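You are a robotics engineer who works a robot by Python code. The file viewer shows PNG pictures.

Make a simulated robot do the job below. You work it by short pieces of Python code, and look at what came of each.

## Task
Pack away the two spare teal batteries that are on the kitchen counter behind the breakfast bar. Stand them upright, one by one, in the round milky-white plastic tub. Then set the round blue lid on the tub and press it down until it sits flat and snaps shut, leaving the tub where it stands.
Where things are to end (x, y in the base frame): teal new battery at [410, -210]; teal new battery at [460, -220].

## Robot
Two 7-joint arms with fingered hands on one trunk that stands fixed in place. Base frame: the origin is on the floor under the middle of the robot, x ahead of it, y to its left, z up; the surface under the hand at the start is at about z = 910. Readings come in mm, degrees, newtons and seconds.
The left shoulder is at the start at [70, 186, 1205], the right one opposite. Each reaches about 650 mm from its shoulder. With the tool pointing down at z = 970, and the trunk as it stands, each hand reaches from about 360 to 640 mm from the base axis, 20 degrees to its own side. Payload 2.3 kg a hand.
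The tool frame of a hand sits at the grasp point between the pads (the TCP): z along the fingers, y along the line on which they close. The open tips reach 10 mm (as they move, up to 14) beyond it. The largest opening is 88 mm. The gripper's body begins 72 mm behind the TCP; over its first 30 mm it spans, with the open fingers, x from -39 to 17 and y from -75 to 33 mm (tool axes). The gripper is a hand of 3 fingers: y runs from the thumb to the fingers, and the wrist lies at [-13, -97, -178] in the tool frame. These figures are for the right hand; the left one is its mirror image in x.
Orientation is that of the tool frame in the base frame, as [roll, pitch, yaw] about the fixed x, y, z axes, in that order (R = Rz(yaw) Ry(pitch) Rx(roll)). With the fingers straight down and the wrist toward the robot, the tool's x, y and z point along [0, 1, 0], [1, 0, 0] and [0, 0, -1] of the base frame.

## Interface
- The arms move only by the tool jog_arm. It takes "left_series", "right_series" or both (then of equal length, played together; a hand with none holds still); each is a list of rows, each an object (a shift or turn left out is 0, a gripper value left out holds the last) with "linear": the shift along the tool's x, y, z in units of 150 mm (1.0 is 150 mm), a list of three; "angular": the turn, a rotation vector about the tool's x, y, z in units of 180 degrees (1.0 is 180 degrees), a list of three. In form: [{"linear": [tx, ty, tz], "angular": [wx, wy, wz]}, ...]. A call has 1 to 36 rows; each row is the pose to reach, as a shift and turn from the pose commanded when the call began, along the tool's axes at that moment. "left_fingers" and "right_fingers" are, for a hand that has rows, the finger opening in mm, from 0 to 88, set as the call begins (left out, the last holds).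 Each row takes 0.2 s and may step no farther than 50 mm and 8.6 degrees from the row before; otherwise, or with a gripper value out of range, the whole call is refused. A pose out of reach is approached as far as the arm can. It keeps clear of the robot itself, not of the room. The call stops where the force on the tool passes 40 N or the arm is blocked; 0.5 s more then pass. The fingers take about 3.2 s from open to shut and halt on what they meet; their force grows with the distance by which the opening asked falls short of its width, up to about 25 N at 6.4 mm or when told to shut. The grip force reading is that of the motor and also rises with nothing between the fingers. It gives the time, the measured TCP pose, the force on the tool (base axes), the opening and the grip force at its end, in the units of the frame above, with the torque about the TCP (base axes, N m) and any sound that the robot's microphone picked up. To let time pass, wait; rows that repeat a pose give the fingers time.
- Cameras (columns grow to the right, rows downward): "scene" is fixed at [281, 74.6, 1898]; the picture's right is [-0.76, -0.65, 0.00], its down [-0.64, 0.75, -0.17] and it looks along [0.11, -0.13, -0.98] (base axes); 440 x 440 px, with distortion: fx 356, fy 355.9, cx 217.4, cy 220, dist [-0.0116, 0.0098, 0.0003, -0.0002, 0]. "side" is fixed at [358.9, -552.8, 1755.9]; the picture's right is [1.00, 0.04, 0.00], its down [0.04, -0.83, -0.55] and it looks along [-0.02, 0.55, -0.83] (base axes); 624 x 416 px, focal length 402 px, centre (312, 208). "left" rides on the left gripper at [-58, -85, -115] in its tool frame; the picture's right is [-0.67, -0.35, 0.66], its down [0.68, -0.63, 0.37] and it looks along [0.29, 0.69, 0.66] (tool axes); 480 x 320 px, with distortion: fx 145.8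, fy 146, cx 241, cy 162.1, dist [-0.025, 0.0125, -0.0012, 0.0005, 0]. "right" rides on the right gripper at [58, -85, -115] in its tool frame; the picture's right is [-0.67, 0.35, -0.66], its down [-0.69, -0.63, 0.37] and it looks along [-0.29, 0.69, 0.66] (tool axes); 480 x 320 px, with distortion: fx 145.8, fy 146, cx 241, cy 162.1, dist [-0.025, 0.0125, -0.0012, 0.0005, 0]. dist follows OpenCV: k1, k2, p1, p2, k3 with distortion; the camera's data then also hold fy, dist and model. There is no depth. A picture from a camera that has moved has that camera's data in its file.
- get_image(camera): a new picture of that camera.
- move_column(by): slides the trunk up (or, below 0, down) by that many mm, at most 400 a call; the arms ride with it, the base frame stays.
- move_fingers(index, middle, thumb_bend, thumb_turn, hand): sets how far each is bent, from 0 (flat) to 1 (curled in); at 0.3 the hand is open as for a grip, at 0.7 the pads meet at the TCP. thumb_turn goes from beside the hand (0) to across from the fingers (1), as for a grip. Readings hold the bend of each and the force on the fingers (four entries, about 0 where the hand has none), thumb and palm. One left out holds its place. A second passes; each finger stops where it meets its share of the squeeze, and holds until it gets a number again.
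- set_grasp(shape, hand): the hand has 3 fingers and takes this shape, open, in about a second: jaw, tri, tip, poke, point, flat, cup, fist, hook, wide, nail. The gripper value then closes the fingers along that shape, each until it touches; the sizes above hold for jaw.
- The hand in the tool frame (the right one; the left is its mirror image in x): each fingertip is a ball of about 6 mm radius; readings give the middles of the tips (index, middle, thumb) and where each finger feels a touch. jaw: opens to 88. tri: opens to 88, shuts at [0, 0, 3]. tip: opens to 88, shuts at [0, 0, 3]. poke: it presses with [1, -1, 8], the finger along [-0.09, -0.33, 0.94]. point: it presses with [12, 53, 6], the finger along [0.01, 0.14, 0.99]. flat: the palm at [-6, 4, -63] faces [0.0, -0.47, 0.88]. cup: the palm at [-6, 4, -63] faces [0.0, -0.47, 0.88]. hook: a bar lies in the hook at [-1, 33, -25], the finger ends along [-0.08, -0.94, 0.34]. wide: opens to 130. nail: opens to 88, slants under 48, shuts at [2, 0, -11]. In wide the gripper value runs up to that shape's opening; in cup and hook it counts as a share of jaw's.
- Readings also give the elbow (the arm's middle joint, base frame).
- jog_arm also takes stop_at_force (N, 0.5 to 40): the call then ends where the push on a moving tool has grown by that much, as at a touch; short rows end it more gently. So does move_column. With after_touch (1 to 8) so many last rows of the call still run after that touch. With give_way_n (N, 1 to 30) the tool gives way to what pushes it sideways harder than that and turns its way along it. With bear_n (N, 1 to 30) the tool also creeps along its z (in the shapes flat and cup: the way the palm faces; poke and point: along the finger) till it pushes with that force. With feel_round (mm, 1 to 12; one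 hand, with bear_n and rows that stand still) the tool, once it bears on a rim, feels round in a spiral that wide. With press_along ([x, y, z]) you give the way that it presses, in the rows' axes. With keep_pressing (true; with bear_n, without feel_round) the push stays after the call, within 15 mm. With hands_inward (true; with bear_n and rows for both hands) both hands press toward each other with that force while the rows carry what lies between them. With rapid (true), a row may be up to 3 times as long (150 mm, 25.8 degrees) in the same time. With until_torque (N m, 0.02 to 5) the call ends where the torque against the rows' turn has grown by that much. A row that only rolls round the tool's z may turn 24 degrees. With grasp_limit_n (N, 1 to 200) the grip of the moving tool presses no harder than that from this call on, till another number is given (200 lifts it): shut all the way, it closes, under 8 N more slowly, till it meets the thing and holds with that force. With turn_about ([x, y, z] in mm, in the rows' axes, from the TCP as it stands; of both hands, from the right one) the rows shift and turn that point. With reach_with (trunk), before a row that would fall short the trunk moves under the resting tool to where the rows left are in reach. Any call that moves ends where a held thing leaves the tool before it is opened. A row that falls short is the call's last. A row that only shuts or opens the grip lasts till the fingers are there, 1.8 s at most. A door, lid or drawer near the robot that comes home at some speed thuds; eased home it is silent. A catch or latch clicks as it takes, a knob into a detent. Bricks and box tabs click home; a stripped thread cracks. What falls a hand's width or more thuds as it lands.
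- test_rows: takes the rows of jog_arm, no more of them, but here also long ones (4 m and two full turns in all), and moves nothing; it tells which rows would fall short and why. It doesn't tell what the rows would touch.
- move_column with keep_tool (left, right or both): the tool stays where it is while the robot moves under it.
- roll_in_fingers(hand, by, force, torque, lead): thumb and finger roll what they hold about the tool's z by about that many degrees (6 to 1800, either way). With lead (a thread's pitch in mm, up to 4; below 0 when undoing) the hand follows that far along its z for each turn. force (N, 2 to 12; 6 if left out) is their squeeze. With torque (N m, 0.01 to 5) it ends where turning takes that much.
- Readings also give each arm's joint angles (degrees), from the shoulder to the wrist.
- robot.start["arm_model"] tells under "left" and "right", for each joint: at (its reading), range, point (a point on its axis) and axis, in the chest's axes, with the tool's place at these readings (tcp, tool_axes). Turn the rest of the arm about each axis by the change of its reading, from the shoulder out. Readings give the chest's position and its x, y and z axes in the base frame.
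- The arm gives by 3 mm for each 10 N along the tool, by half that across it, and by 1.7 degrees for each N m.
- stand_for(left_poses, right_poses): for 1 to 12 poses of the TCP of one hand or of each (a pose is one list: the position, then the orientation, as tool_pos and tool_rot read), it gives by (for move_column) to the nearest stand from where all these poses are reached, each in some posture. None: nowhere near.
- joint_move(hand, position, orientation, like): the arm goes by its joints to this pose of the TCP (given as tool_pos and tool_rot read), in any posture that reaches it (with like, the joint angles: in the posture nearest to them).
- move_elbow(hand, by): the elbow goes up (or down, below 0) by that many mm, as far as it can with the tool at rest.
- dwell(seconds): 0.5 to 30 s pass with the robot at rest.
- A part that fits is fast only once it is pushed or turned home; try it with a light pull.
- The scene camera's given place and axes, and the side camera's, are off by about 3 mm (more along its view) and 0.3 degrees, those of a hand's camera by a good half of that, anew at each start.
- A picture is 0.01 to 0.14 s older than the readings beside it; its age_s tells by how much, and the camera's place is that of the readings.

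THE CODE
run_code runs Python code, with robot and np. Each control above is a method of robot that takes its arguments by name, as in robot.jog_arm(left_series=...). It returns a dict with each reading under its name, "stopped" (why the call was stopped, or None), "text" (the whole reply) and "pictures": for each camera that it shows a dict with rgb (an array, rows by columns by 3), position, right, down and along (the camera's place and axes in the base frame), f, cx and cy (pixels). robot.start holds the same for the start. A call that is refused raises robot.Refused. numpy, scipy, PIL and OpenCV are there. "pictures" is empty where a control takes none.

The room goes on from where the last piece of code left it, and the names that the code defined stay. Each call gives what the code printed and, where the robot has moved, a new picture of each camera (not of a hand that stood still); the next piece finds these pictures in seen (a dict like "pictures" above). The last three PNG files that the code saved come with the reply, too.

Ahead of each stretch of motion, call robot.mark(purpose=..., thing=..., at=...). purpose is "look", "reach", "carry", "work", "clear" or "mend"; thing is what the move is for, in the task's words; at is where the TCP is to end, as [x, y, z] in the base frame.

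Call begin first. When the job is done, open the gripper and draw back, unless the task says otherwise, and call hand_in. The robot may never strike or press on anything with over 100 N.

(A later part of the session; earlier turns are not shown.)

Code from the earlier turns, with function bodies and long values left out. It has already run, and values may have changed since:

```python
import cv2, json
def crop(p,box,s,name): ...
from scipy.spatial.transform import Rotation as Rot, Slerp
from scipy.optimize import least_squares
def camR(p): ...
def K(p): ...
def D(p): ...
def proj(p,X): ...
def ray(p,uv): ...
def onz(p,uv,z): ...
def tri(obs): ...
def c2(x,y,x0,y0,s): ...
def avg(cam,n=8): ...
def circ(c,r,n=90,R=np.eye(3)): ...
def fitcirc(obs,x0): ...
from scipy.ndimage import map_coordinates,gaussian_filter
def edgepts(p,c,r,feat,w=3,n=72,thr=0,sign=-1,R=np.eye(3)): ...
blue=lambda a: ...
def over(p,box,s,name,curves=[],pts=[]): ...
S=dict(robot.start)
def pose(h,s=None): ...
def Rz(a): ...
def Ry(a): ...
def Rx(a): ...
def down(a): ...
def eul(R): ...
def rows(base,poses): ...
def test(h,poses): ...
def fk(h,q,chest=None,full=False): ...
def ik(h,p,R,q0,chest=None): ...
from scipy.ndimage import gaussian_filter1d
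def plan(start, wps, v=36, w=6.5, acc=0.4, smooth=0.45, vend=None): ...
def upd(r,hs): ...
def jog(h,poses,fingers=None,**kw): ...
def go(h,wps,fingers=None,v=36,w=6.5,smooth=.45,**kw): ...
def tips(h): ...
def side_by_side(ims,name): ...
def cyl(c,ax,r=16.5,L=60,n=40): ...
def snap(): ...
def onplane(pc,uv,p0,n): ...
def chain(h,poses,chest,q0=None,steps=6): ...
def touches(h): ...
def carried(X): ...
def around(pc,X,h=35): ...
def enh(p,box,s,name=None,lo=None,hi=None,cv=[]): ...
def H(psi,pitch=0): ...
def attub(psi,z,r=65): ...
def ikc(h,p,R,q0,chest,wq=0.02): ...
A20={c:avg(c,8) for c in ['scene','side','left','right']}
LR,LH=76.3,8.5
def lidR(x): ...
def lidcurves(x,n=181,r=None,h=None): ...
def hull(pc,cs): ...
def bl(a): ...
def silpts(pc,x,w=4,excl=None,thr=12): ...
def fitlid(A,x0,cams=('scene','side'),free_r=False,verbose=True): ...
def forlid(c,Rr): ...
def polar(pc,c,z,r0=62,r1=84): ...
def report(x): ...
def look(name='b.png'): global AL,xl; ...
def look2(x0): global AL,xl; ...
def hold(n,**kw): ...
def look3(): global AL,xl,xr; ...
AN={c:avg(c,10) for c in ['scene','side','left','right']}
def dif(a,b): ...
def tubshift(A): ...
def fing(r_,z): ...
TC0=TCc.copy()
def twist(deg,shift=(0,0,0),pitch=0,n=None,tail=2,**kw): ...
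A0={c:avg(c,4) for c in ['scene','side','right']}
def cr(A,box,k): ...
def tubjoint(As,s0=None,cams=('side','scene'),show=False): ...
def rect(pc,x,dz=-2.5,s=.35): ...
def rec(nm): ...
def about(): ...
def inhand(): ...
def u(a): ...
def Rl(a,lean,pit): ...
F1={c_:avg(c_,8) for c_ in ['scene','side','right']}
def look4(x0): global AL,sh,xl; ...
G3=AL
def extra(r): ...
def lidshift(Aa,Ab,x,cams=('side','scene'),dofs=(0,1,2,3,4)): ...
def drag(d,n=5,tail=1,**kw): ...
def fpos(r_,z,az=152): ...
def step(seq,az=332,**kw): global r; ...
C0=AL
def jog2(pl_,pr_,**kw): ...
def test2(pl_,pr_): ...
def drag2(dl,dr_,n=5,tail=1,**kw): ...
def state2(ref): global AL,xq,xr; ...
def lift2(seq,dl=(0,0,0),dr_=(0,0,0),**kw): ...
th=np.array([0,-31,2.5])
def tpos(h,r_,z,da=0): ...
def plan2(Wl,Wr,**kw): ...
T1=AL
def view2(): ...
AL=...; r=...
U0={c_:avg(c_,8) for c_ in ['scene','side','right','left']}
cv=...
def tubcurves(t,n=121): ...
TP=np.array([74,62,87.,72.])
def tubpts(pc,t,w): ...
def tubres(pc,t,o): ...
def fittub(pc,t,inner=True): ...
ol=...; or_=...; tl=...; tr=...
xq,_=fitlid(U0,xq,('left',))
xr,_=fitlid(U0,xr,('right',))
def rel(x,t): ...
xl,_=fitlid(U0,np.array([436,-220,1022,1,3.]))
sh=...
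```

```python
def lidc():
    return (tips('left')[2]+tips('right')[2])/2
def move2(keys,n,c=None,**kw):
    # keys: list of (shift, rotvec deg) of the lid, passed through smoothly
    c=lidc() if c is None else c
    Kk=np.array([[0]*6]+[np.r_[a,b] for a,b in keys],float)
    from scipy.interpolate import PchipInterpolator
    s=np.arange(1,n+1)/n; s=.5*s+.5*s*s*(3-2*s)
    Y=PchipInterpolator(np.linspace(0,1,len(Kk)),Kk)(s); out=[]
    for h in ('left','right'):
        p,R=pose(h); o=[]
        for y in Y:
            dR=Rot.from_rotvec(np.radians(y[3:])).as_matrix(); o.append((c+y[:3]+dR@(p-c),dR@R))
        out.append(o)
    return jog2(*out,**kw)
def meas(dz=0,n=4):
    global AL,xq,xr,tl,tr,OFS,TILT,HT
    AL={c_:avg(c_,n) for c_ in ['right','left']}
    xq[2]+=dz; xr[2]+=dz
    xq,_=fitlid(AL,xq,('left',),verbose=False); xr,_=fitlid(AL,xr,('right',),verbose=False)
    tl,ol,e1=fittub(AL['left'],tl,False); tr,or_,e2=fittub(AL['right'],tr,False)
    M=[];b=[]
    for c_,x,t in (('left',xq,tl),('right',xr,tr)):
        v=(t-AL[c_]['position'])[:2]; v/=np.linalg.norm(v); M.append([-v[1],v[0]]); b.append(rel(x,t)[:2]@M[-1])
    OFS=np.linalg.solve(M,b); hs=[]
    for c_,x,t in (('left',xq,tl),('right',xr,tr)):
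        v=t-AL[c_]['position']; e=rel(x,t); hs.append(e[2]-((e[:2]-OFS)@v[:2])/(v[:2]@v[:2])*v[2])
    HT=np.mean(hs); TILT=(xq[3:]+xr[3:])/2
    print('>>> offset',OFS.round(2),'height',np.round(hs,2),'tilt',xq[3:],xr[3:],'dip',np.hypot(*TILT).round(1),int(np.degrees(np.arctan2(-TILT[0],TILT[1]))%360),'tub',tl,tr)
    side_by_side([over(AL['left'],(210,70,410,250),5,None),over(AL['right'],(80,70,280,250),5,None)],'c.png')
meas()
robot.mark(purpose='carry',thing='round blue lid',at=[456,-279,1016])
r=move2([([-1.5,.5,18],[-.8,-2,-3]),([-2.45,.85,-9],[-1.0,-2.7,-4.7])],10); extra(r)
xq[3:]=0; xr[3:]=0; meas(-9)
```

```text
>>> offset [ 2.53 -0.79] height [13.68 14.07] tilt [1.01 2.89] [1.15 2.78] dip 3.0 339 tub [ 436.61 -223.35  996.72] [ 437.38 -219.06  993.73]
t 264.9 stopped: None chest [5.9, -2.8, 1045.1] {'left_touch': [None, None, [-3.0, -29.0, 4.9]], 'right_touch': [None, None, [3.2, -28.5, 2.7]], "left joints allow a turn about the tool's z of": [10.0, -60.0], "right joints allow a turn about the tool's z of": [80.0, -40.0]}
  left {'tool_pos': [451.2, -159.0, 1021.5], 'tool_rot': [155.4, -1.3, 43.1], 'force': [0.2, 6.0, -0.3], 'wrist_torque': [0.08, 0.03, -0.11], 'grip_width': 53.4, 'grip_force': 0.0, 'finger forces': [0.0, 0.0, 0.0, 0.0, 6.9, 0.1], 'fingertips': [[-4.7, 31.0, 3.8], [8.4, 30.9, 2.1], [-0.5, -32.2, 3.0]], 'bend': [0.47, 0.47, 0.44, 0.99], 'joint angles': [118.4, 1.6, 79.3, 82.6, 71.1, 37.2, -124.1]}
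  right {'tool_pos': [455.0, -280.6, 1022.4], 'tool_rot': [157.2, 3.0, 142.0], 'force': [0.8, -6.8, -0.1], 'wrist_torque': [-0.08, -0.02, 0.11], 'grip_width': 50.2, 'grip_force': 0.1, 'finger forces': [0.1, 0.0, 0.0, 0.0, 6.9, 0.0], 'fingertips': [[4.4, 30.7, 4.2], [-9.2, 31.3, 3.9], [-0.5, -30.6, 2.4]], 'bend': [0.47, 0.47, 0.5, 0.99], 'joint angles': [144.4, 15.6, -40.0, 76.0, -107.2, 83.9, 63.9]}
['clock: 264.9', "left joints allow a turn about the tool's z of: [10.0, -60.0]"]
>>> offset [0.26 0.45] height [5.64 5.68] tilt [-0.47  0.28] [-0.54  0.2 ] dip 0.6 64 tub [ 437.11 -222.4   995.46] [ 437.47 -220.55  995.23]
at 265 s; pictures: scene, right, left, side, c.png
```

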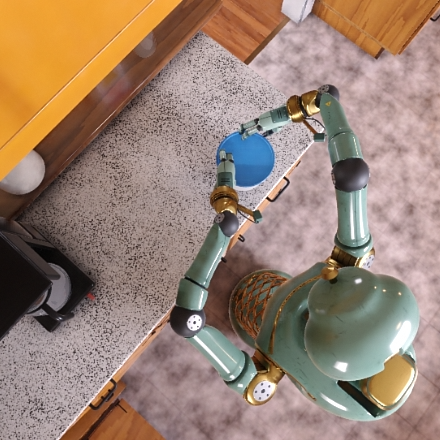

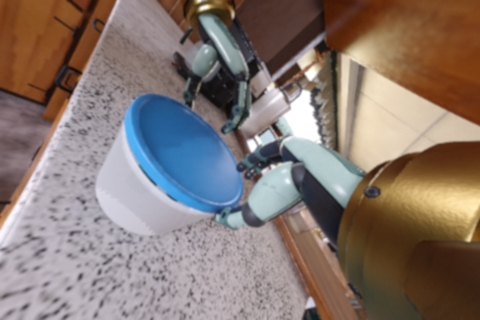

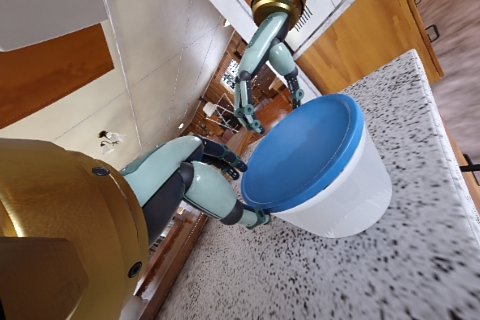

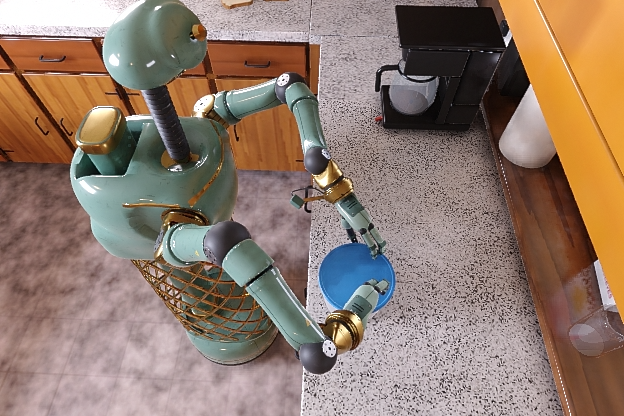

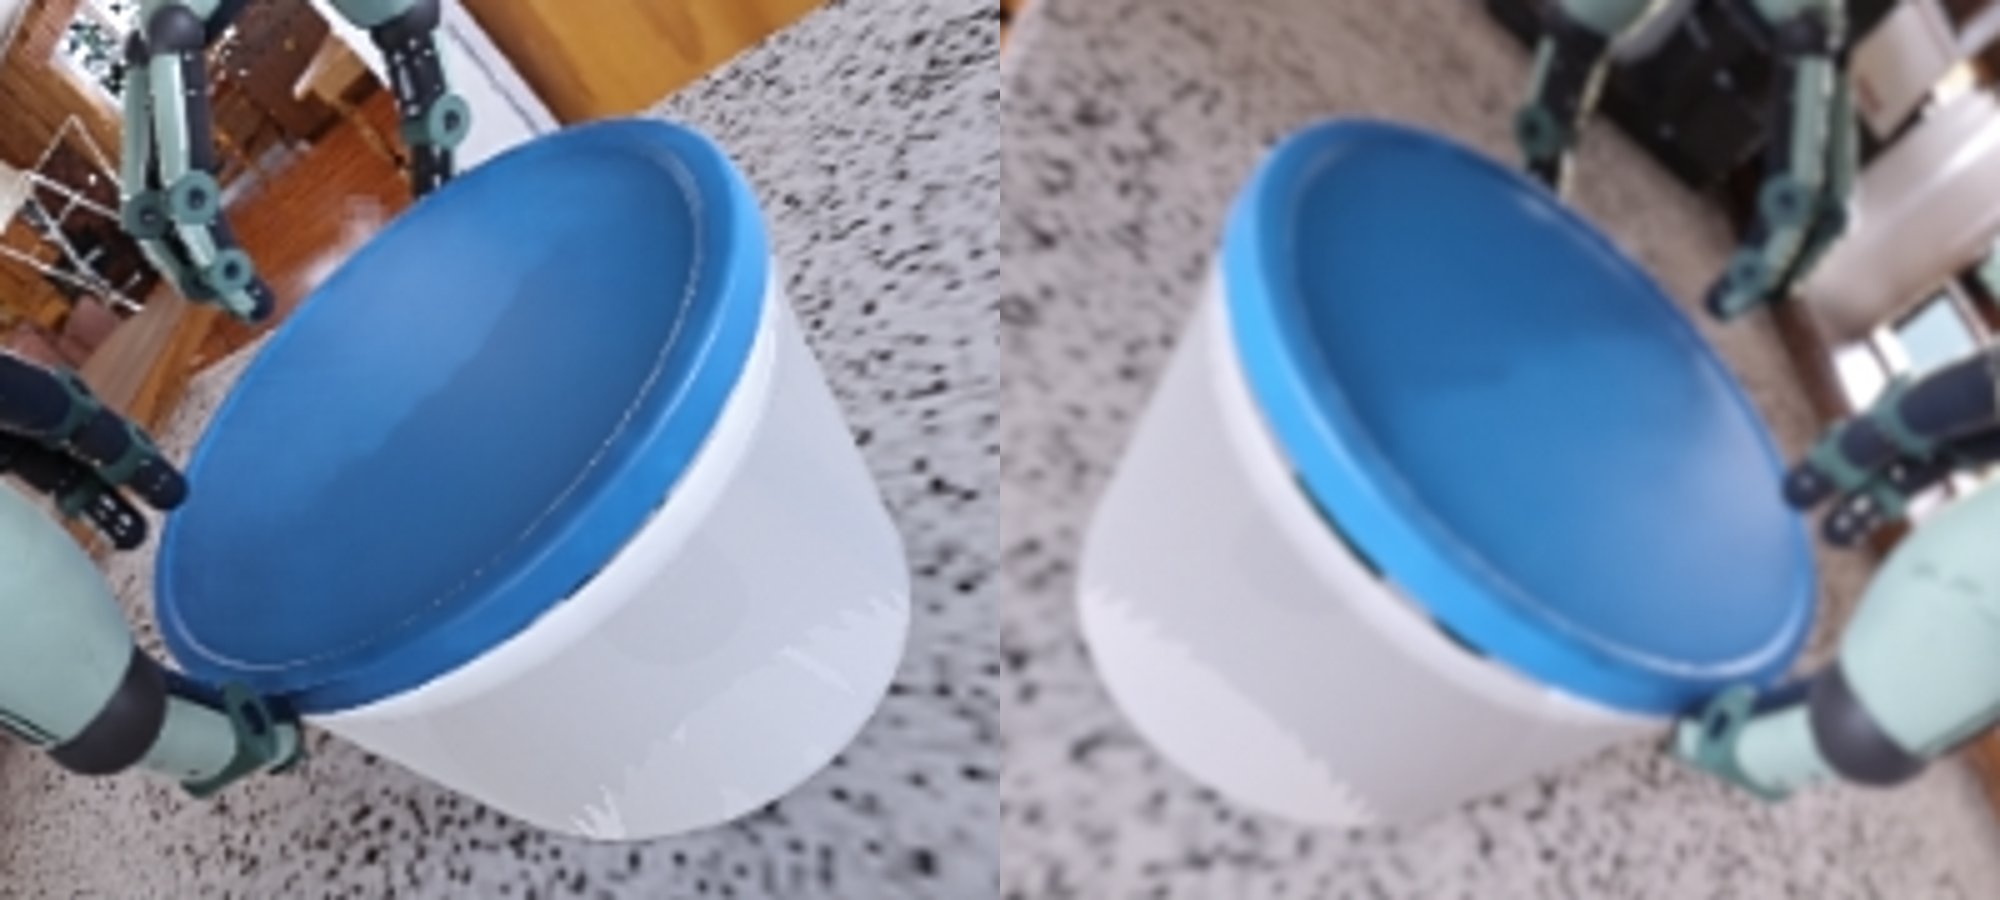

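```python
r=move2([([-.26,-.45,-6.6],[.4,-.2,0])],7); extra(r); meas(-5.6)
```

```text
t 266.9 stopped: None chest [5.7, -2.6, 1045.1] {'left_touch': [None, None, [-2.4, -27.3, 3.9]], 'right_touch': [None, None, [2.8, -29.2, 3.1]], "left joints allow a turn about the tool's z of": [10.0, -60.0], "right joints allow a turn about the tool's z of": [80.0, -40.0]}
  left {'tool_pos': [449.9, -162.4, 1014.6], 'tool_rot': [155.5, -1.6, 43.5], 'force': [-0.2, 7.7, 0.4], 'wrist_torque': [0.1, -0.04, -0.13], 'grip_width': 49.4, 'grip_force': 0.1, 'finger forces': [0.0, 0.1, 0.0, 0.1, 7.4, 0.0], 'fingertips': [[-4.7, 31.0, 3.8], [8.4, 30.9, 2.1], [0.4, -32.2, 2.2]], 'bend': [0.47, 0.47, 0.48, 1.0], 'joint angles': [118.0, 1.1, 78.6, 82.9, 69.5, 37.4, -122.3]}
  right {'tool_pos': [453.6, -279.8, 1016.3], 'tool_rot': [156.9, 2.7, 141.5], 'force': [0.3, -6.3, 0.0], 'wrist_torque': [-0.08, -0.03, 0.17], 'grip_width': 51.0, 'grip_force': 0.0, 'finger forces': [0.0, 0.0, 0.0, 0.1, 7.1, 0.0], 'fingertips': [[4.4, 30.7, 4.2], [-9.2, 31.3, 3.9], [-0.1, -32.3, 1.9]], 'bend': [0.47, 0.47, 0.48, 1.0], 'joint angles': [143.9, 16.0, -39.8, 77.2, -106.7, 83.3, 62.6]}
['clock: 266.9', "left joints allow a turn about the tool's z of: [10.0, -60.0]"]
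>>> offset [-0.1  -0.13] height [-0.93 -0.67] tilt [ 0.55 -2.21] [ 0.54 -2.21] dip 2.3 193 tub [ 436.32 -223.2   996.35] [ 437.83 -220.17  994.13]
at 267 s; pictures: scene, right, left, side, c.png
```

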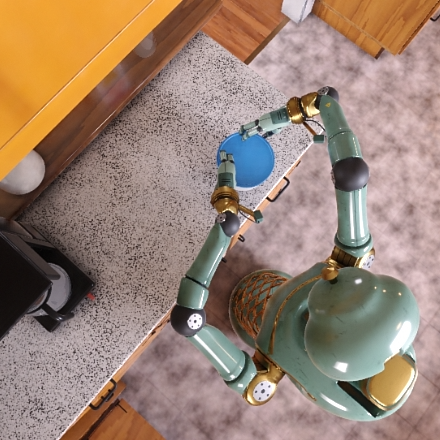

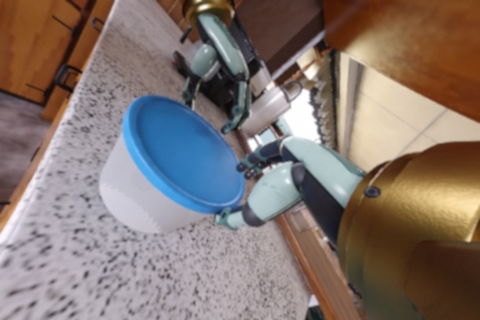

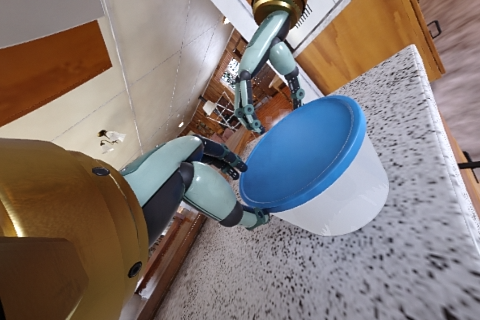

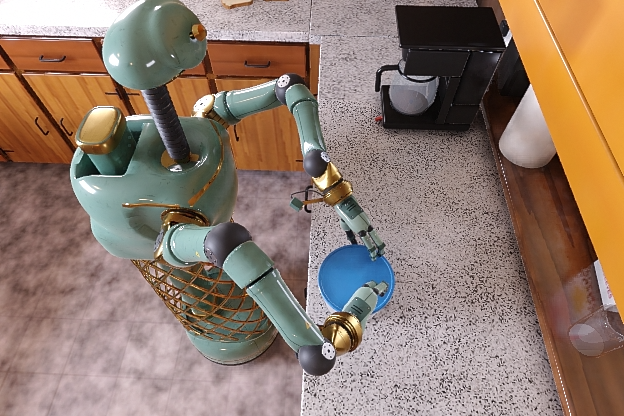

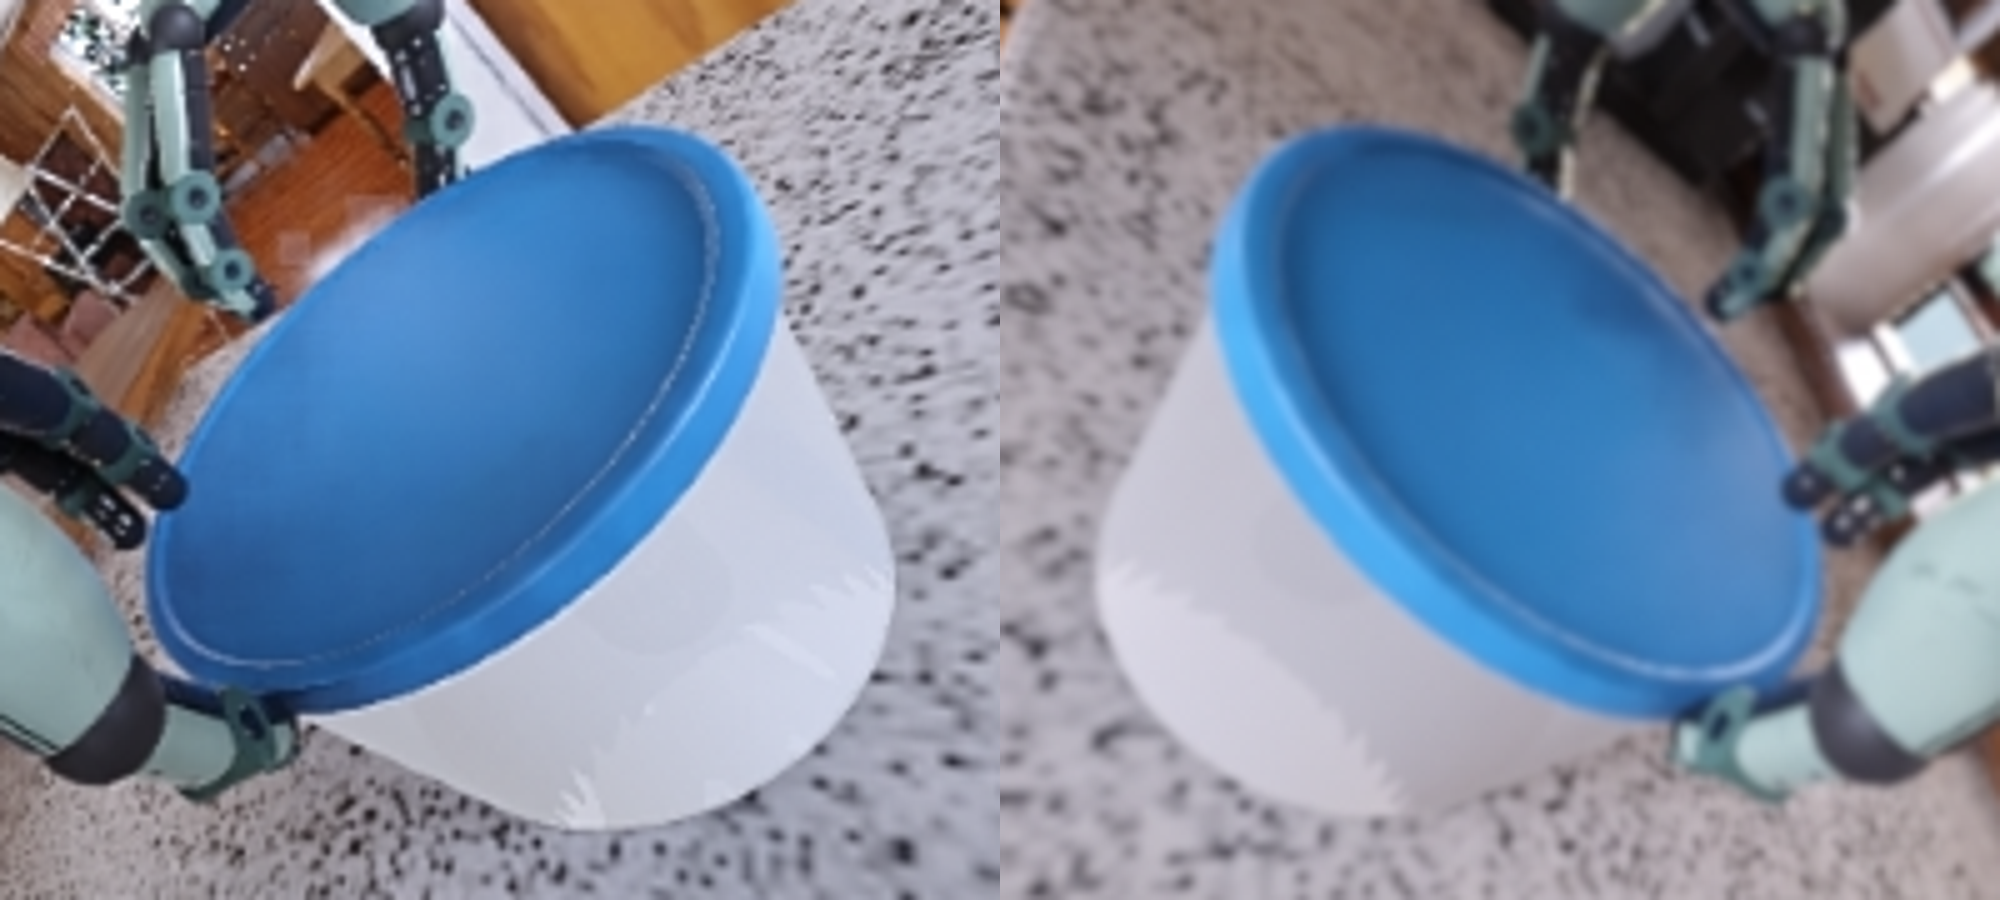

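```python
V0=AL
r=move2([(u(13)*.9+[0,0,-.1],[0,0,0]),(u(13)*1.3+[0,0,-1.0],[-.4,1.5,0])],7); extra(r); meas(-.5)
```

```text
t 268.6 stopped: None chest [5.4, -3.2, 1045.1] {'left_touch': [None, None, [-3.6, -28.5, 4.3]], 'right_touch': [None, None, [2.7, -28.9, 3.6]], "left joints allow a turn about the tool's z of": [10.0, -60.0], "right joints allow a turn about the tool's z of": [80.0, -40.0]}
  left {'tool_pos': [450.9, -159.8, 1015.0], 'tool_rot': [156.4, -0.4, 43.2], 'force': [-0.3, 6.9, 0.1], 'wrist_torque': [0.12, 0.03, -0.09], 'grip_width': 50.0, 'grip_force': 0.1, 'finger forces': [0.0, 0.0, 0.0, 0.0, 6.7, 0.1], 'fingertips': [[-4.7, 31.0, 3.8], [8.4, 30.9, 2.1], [-0.3, -32.3, 3.2]], 'bend': [0.47, 0.47, 0.47, 0.99], 'joint angles': [117.4, 1.4, 78.8, 81.8, 72.4, 36.7, -124.9]}
  right {'tool_pos': [455.1, -279.6, 1014.8], 'tool_rot': [158.3, 1.7, 141.7], 'force': [0.0, -7.1, 0.6], 'wrist_torque': [-0.09, 0.03, 0.15], 'grip_width': 51.2, 'grip_force': 0.0, 'finger forces': [0.0, 0.0, 0.1, 0.1, 7.3, 0.0], 'fingertips': [[4.4, 30.7, 4.2], [-9.2, 31.3, 3.9], [-0.4, -32.0, 3.6]], 'bend': [0.47, 0.47, 0.47, 0.99], 'joint angles': [142.9, 15.5, -39.8, 75.5, -107.1, 83.6, 64.7]}
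['clock: 268.6', "left joints allow a turn about the tool's z of: [10.0, -60.0]"]
>>> offset [-0.16  0.27] height [-1.85 -1.91] tilt [0.43 0.38] [0.22 0.3 ] dip 0.5 315 tub [ 437.45 -223.08  996.1 ] [ 438.35 -220.47  994.95]
at 269 s; pictures: scene, side, c.png
```

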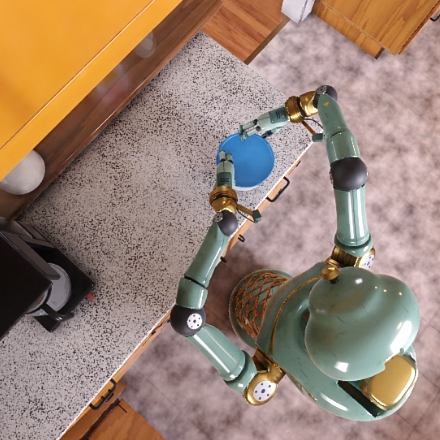

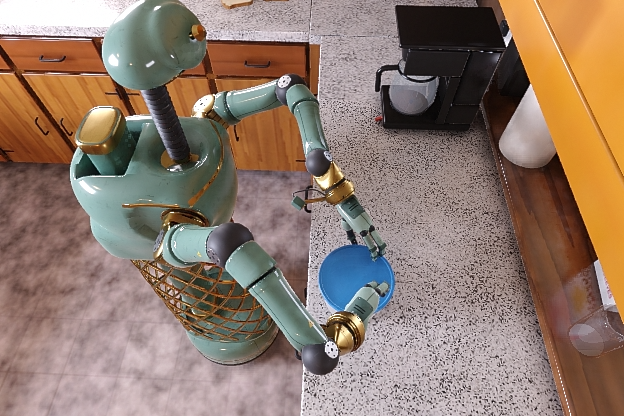

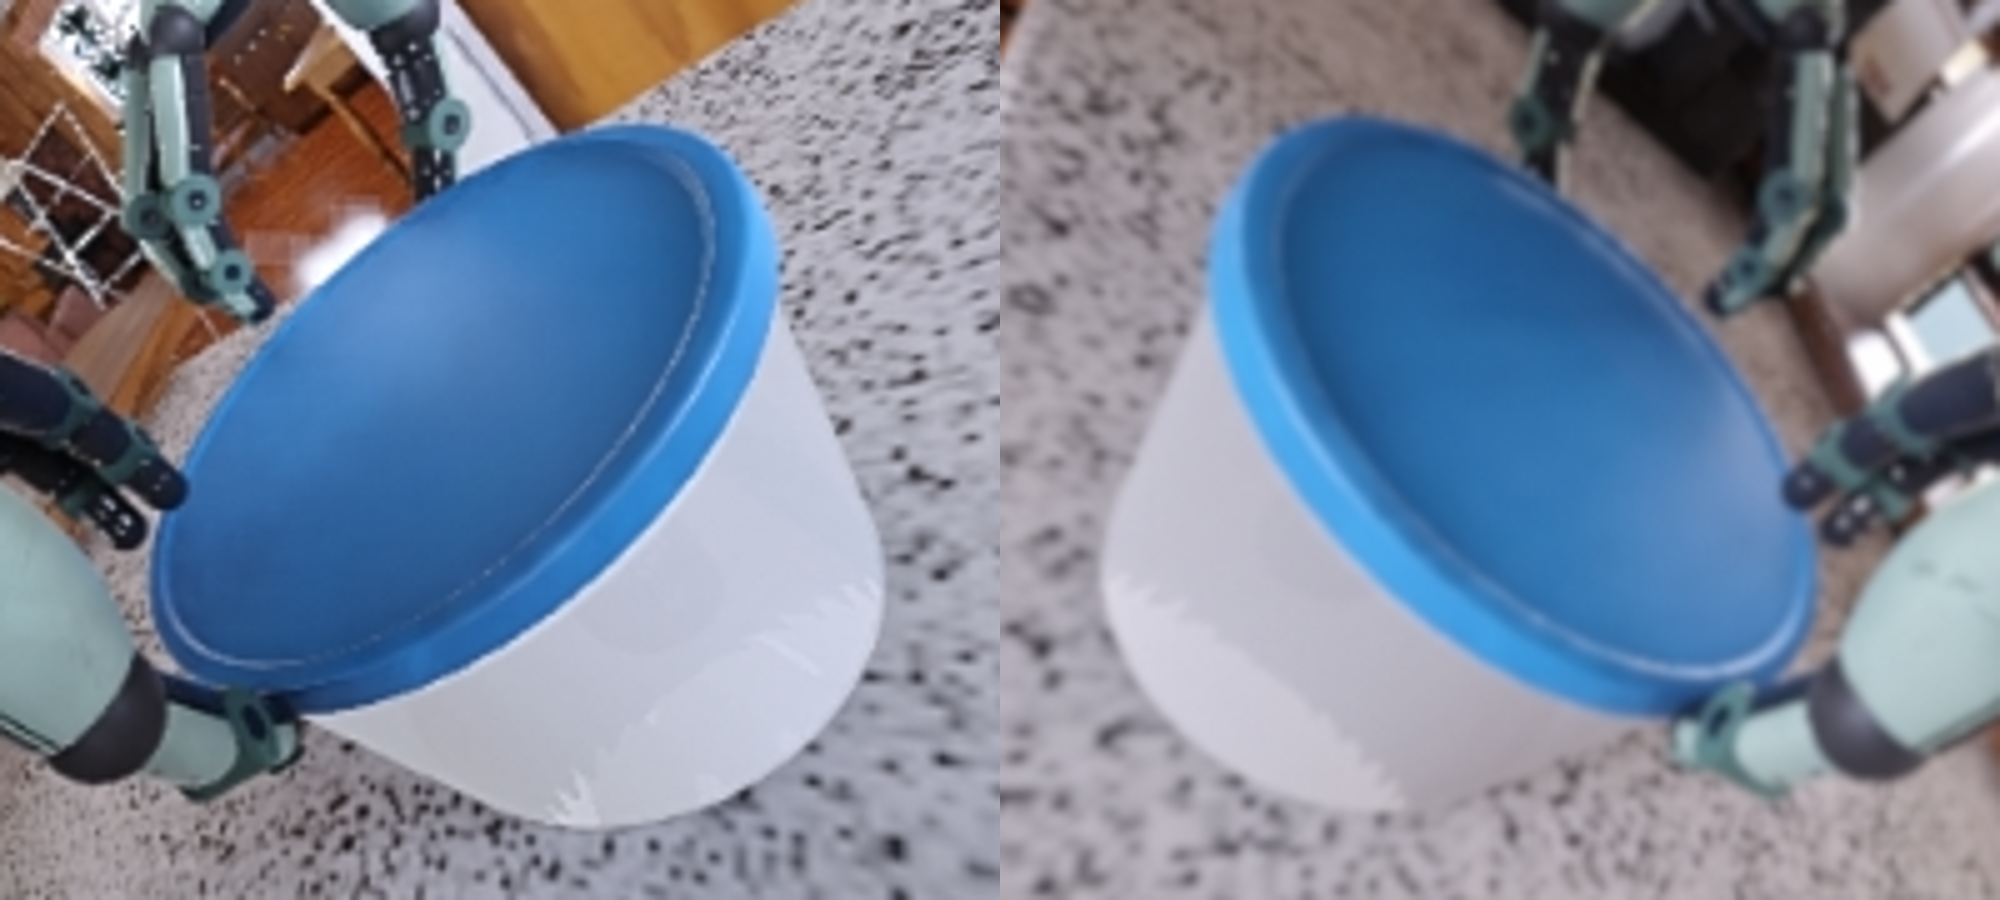

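```python
V1=AL
robot.mark(purpose='work',thing='round blue lid',at=[455,-280,1009])
r=move2([([0,0,-5.5],[-.2,-.2,0])],6); extra(r); meas(-4)
```

```text
t 270.2 stopped: None chest [3.1, -2.6, 1047.2] {'left_touch': [None, None, [-2.4, -27.8, 3.6]], 'right_touch': [None, None, [3.2, -30.3, 3.3]], "left joints allow a turn about the tool's z of": [10.0, -60.0], "right joints allow a turn about the tool's z of": [80.0, -40.0]}
  left {'tool_pos': [451.8, -159.6, 1009.6], 'tool_rot': [156.4, -0.3, 43.1], 'force': [-0.5, 7.2, 1.0], 'wrist_torque': [0.12, 0.05, -0.07], 'grip_width': 48.3, 'grip_force': 0.1, 'finger forces': [0.0, 0.0, 0.0, 0.1, 7.0, 0.1], 'fingertips': [[-4.7, 31.0, 3.8], [8.4, 30.9, 2.1], [0.3, -30.3, 2.0]], 'bend': [0.47, 0.47, 0.49, 1.0], 'joint angles': [116.9, 1.3, 78.3, 82.0, 71.3, 36.3, -124.0]}
  right {'tool_pos': [454.3, -279.4, 1011.4], 'tool_rot': [158.3, 1.8, 141.6], 'force': [0.0, -7.5, 3.9], 'wrist_torque': [-0.21, 0.07, 0.15], 'grip_width': 50.3, 'grip_force': 0.0, 'finger forces': [0.0, 0.1, 0.0, 0.0, 7.5, 0.0], 'fingertips': [[4.4, 30.7, 4.2], [-9.2, 31.3, 3.9], [-0.1, -31.9, 2.7]], 'bend': [0.47, 0.47, 0.49, 1.0], 'joint angles': [142.2, 15.7, -39.7, 75.6, -106.9, 83.2, 64.0]}
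['clock: 270.2', "left joints allow a turn about the tool's z of: [10.0, -60.0]"]
>>> offset [0.08 0.12] height [-4.41 -4.16] tilt [-0.01  0.23] [-0.08 -0.04] dip 0.1 25 tub [ 436.05 -223.3   996.94] [ 437.66 -218.56  995.59]
at 270 s; pictures: scene, right, left, side, c.png
```

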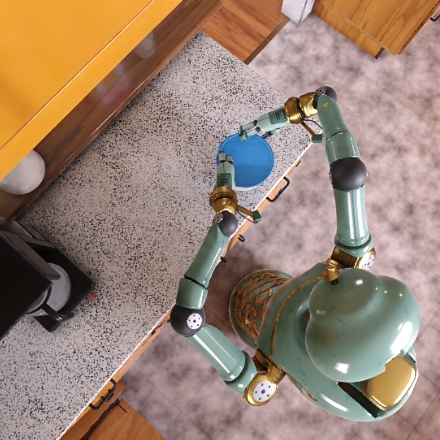

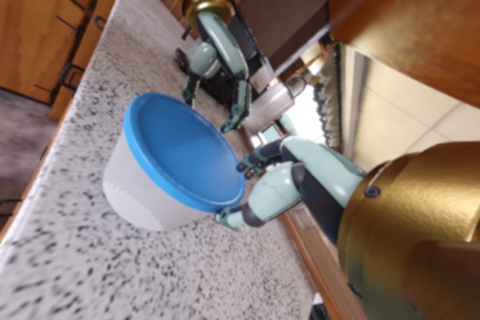

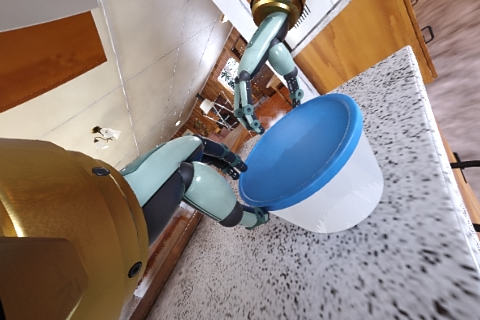

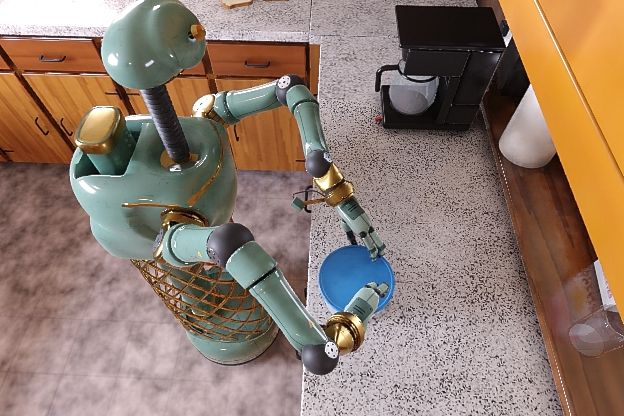

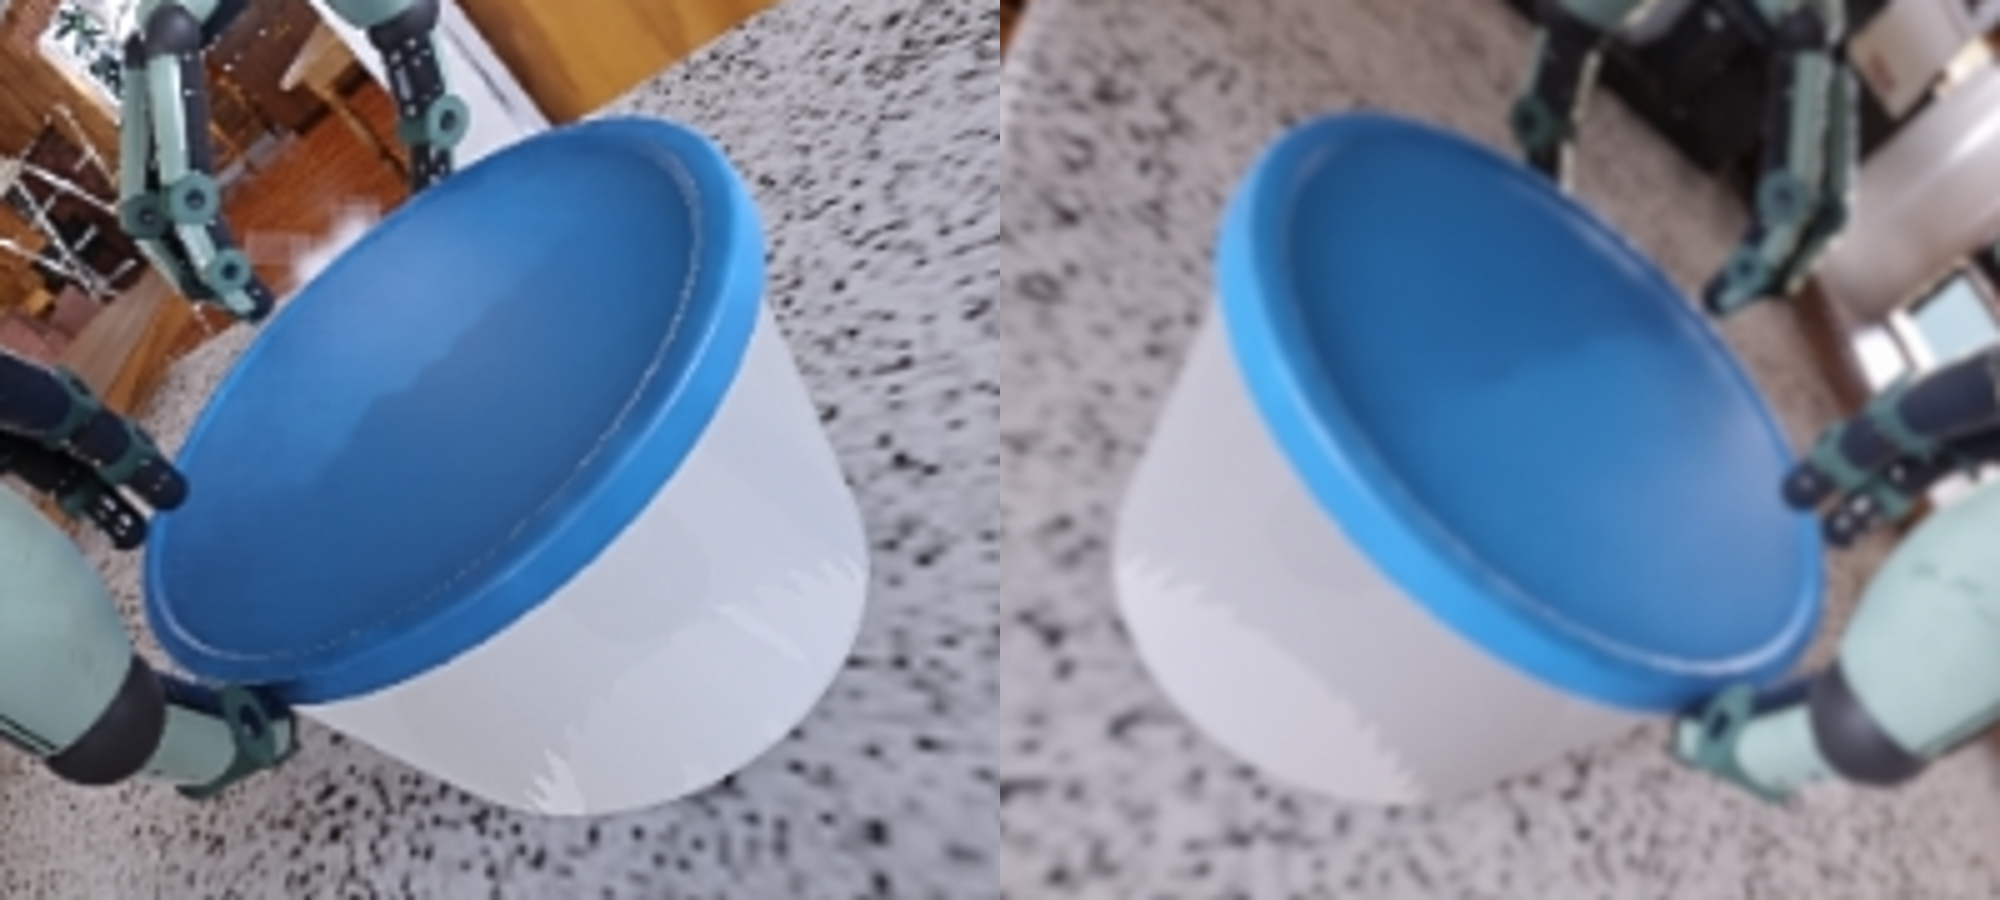

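```python
V2=AL; CH=np.array([437.0,-221.3,0]); Rq=down(52)@Rx(-.4); tg=CH+u(142)*2
robot.mark(purpose='reach',thing='round blue lid',at=(tg+[0,0,1015]).round().tolist())
(a,A_),(b,B_)=pose('left'),pose('right'); ax=u(92.5)
pl_=[(a+ax*d+[0,0,z],A_) for d,z in ((1.5,.3),(3.5,1),(6,2))]; pr_=[(b-ax*d+[0,0,z],B_) for d,z in ((1.5,.5),(3.5,1.5),(6,3))]
pl_+=plan(pl_[-1],[(a+ax*16+[0,0,8],A_),(a+[-10,62,14],A_)],v=14,smooth=.3)
pr_+=plan(pr_[-1],[(b-ax*9+[0,0,24],B_),(tg+[0,0,1029],Rq),(tg+[0,0,1018],Rq)],v=13,w=4.5,smooth=.3)
n=max(len(pl_),len(pr_)); pl_+=[pl_[-1]]*(n-len(pl_)); pr_+=[pr_[-1]]*(n-len(pr_))
t=test2(pl_,pr_); print(t,n); print(np.array([p_+R_@th for p_,R_ in pr_]).round())
if t.startswith('every'):
    r=jog2(pl_,pr_,left_fingers=54,right_fingers=56); extra(r)
    if r['stopped'] is None:
        robot.mark(purpose='work',thing='round blue lid',at=(tg+[0,0,1009]).round().tolist())
        W0={c_:avg(c_,6) for c_ in ['scene','side','right','left']}
        xl,_=fitlid(W0,np.array([434.5,-219.5,1003.5,0,0.])); xq,_=fitlid(W0,xq,('left',)); tl,_,_=fittub(W0['left'],tl,False); print(rel(xq,tl),tips('right'))
        over(W0['left'],(210,20,410,220),5,'c.png')
```

```text
every row is in reach
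left fingertips at the last pose, as now bent (base frame): [[458.0, -124.0, 1031.0], [468.0, -115.0, 1031.0], [422.0, -80.0, 1007.0]]
right fingertips at the last pose, as now bent (base frame): [[453.0, -191.0, 1012.0], [464.0, -200.0, 1012.0], [418.0, -243.0, 1013.0]] 14
[[ 437. -303.  998.]
 [ 437. -305.  999.]
 [ 438. -308. 1001.]
 [ 438. -308. 1004.]
 [ 438. -309. 1012.]
 [ 437. -308. 1021.]
 [ 434. -299. 1022.]
 [ 430. -288. 1023.]
 [ 426. -277. 1024.]
 [ 423. -266. 1025.]
 [ 420. -256. 1025.]
 [ 417. -246. 1025.]
 [ 416. -245. 1018.]
 [ 416. -244. 1015.]]
t 273.3 stopped: None chest [6.7, -0.9, 1046.3] {"left joints allow a turn about the tool's z of": [10.0, -90.0], "right joints allow a turn about the tool's z of": [20.0, -50.0]}
  left {'tool_pos': [441.0, -99.0, 1021.2], 'tool_rot': [156.1, -0.2, 43.4], 'force': [-0.2, -0.2, 0.4], 'wrist_torque': [0.02, -0.03, -0.03], 'grip_width': 52.3, 'grip_force': 0.1, 'finger forces': [0.0, 0.0, 0.0, 0.0, 0.0, 0.0], 'fingertips': [[-4.2, 33.0, 3.6], [8.7, 32.9, 3.1], [-0.5, -34.2, 2.1]], 'bend': [0.46, 0.46, 0.48, 0.99], 'joint angles': [120.8, 16.0, 77.8, 97.6, 71.3, 36.4, -123.2]}
  right {'tool_pos': [436.6, -217.0, 1015.1], 'tool_rot': [179.7, 0.4, 141.8], 'force': [0.2, 0.1, -0.1], 'wrist_torque': [0.01, 0.0, -0.01], 'grip_width': 59.4, 'grip_force': 0.0, 'finger forces': [0.1, 0.1, 0.0, 0.0, 0.0, 0.1], 'fingertips': [[5.2, 34.4, 3.6], [-8.5, 34.6, 4.9], [-0.1, -33.9, 3.4]], 'bend': [0.44, 0.45, 0.43, 0.99], 'joint angles': [146.2, -7.0, -40.7, 82.6, -114.7, 79.6, 79.2]}
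['clock: 273.3', "left joints allow a turn about the tool's z of: [10.0, -90.0]"]
lid [ 433.68 -219.23 1004.18   -0.33    0.14] rms 0.18 [85, 67] normal [0.   0.01 1.  ]
lid [ 435.86 -221.74 1000.68    0.16    0.16] rms 0.1 [72] normal [ 0. -0.  1.]
[-1.33  1.43 -3.62] [[ 453.82 -186.75 1011.64]
 [ 464.72 -195.07 1010.44]
 [ 415.75 -243.7  1011.52]]
at 273 s; pictures: scene, right, left, side, c.png
```

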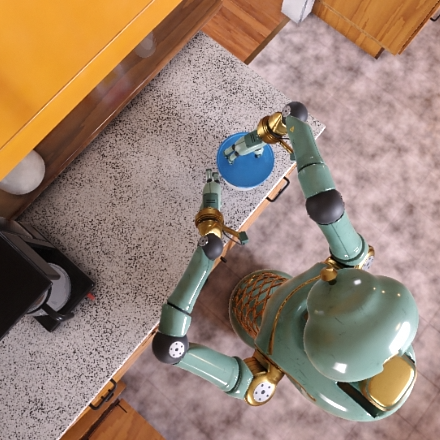

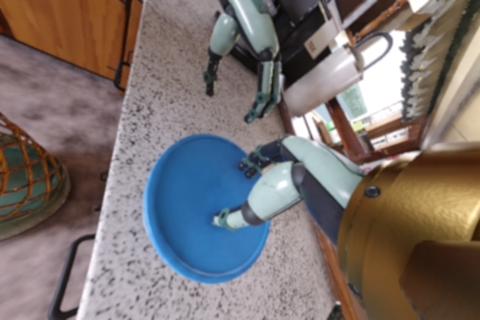

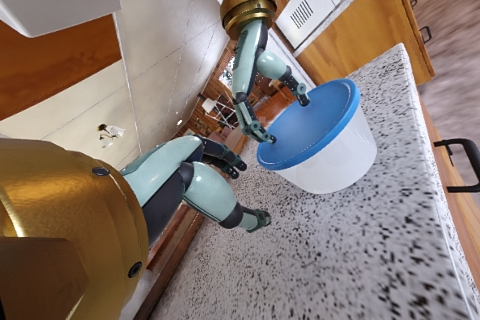

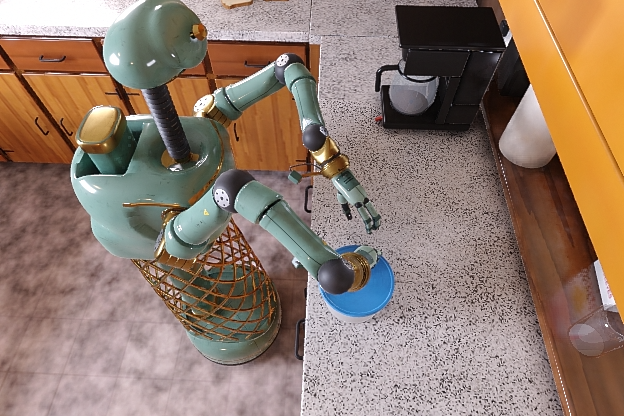

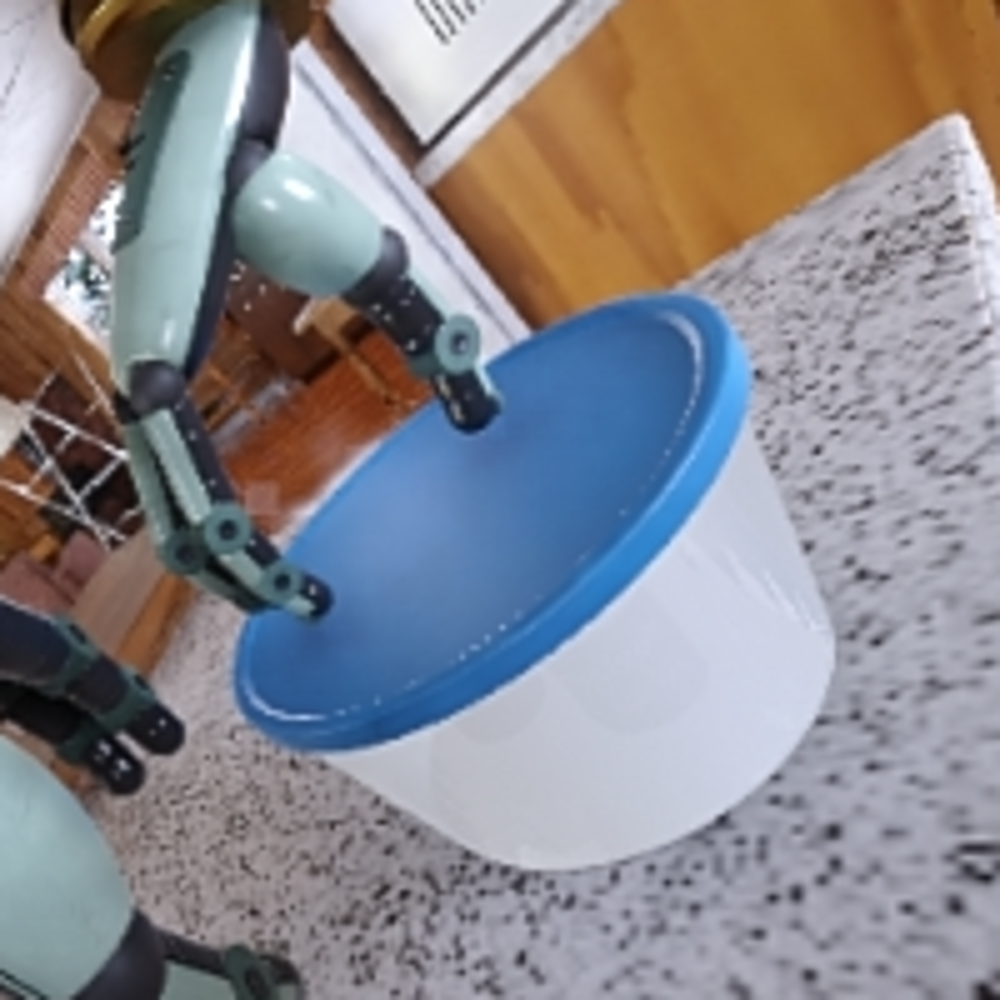

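```python
x_=np.array([433.7,-219.2,1004.1,-.3,0])
r=hold(4,bear_n=6,keep_pressing=True); extra(r)
r=drag(u(322)*2.2,n=5,tail=3,bear_n=28,keep_pressing=True); extra(r); print(touches('right'))
W1={c_:avg(c_,6) for c_ in ['scene','side','right','left']}
xl,_=fitlid(W1,xl); xq,_=fitlid(W1,xq,('left',)); tl,_,_=fittub(W1['left'],tl,False); print(rel(xq,tl),lidshift(W0,W1,x_))
side_by_side([over(a_['left'],(240,60,390,205),6,None) for a_ in (W0,W1)],'c.png')
```

```text
t 274.6 stopped: None chest [4.0, -1.4, 1046.9] {'left_mean force': [0.03, 0.17, 0.02], 'right_mean force': [-0.13, -0.71, 3.22], 'right_still pressing with': 6, 'right_touch': [[7.7, 25.1, 9.5], None, [3.6, -23.6, 8.6]], "right joints allow a turn about the tool's z of": [20.0, -50.0]}
  right {'tool_pos': [435.7, -217.5, 1012.5], 'tool_rot': [179.7, 0.5, 141.8], 'force': [-1.3, -1.5, 6.5], 'wrist_torque': [0.05, -0.01, 0.02], 'grip_width': 40.3, 'grip_force': 4.7, 'finger forces': [3.5, 0.0, 0.1, 0.1, 2.4, 0.0], 'fingertips': [[4.8, 24.9, 2.5], [-8.8, 27.6, 3.4], [-0.1, -22.7, 1.7]], 'bend': [0.53, 0.5, 0.54, 1.0], 'joint angles': [145.6, -6.9, -40.6, 82.8, -114.5, 79.0, 78.7]}
['clock: 274.6']
t 276.6 stopped: None chest [-0.7, 3.0, 1045.7] {'left_mean force': [0.14, 0.01, -0.12], 'right_mean force': [0.27, 0.65, 28.1], 'right_still pressing with': 28, 'right_touch': [[7.9, 30.7, 9.0], [-6.7, 31.9, 10.3], [3.1, -27.5, 8.6]], "right joints allow a turn about the tool's z of": [20.0, -50.0], 'heard': 'snap'}
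  right {'tool_pos': [435.4, -215.5, 1009.6], 'tool_rot': [179.8, 0.6, 141.9], 'force': [-1.1, 0.2, 26.7], 'wrist_torque': [-0.19, 0.26, 0.05], 'grip_width': 45.4, 'grip_force': 0.6, 'finger forces': [6.2, 1.5, 0.0, 0.0, 18.9, 0.1], 'fingertips': [[4.4, 27.7, 3.4], [-9.5, 31.9, 2.9], [0.1, -24.6, 2.3]], 'bend': [0.5, 0.46, 0.51, 1.0], 'joint angles': [144.1, -6.4, -40.5, 81.2, -114.1, 78.8, 78.9]}
['clock: 276.6', 'heard: snap']
[array([ 448.22, -186.5 , 1000.62]), array([ 460.46, -194.57,  999.48]), array([ 416.08, -235.26, 1000.87])]
lid [ 433.7  -219.28 1002.9    -0.47    0.36] rms 0.15 [81, 66] normal [0.01 0.01 1.  ]
lid [ 435.34 -220.62  998.67    0.29    0.16] rms 0.1 [74] normal [ 0. -0.  1.]
[-1.4   1.78 -4.76] (array([ 0.04,  0.12, -1.5 , -0.  ,  0.04]), array([0.03, 0.02, 0.06, 0.06, 0.09]))
at 277 s; pictures: scene, right, side, c.png
```

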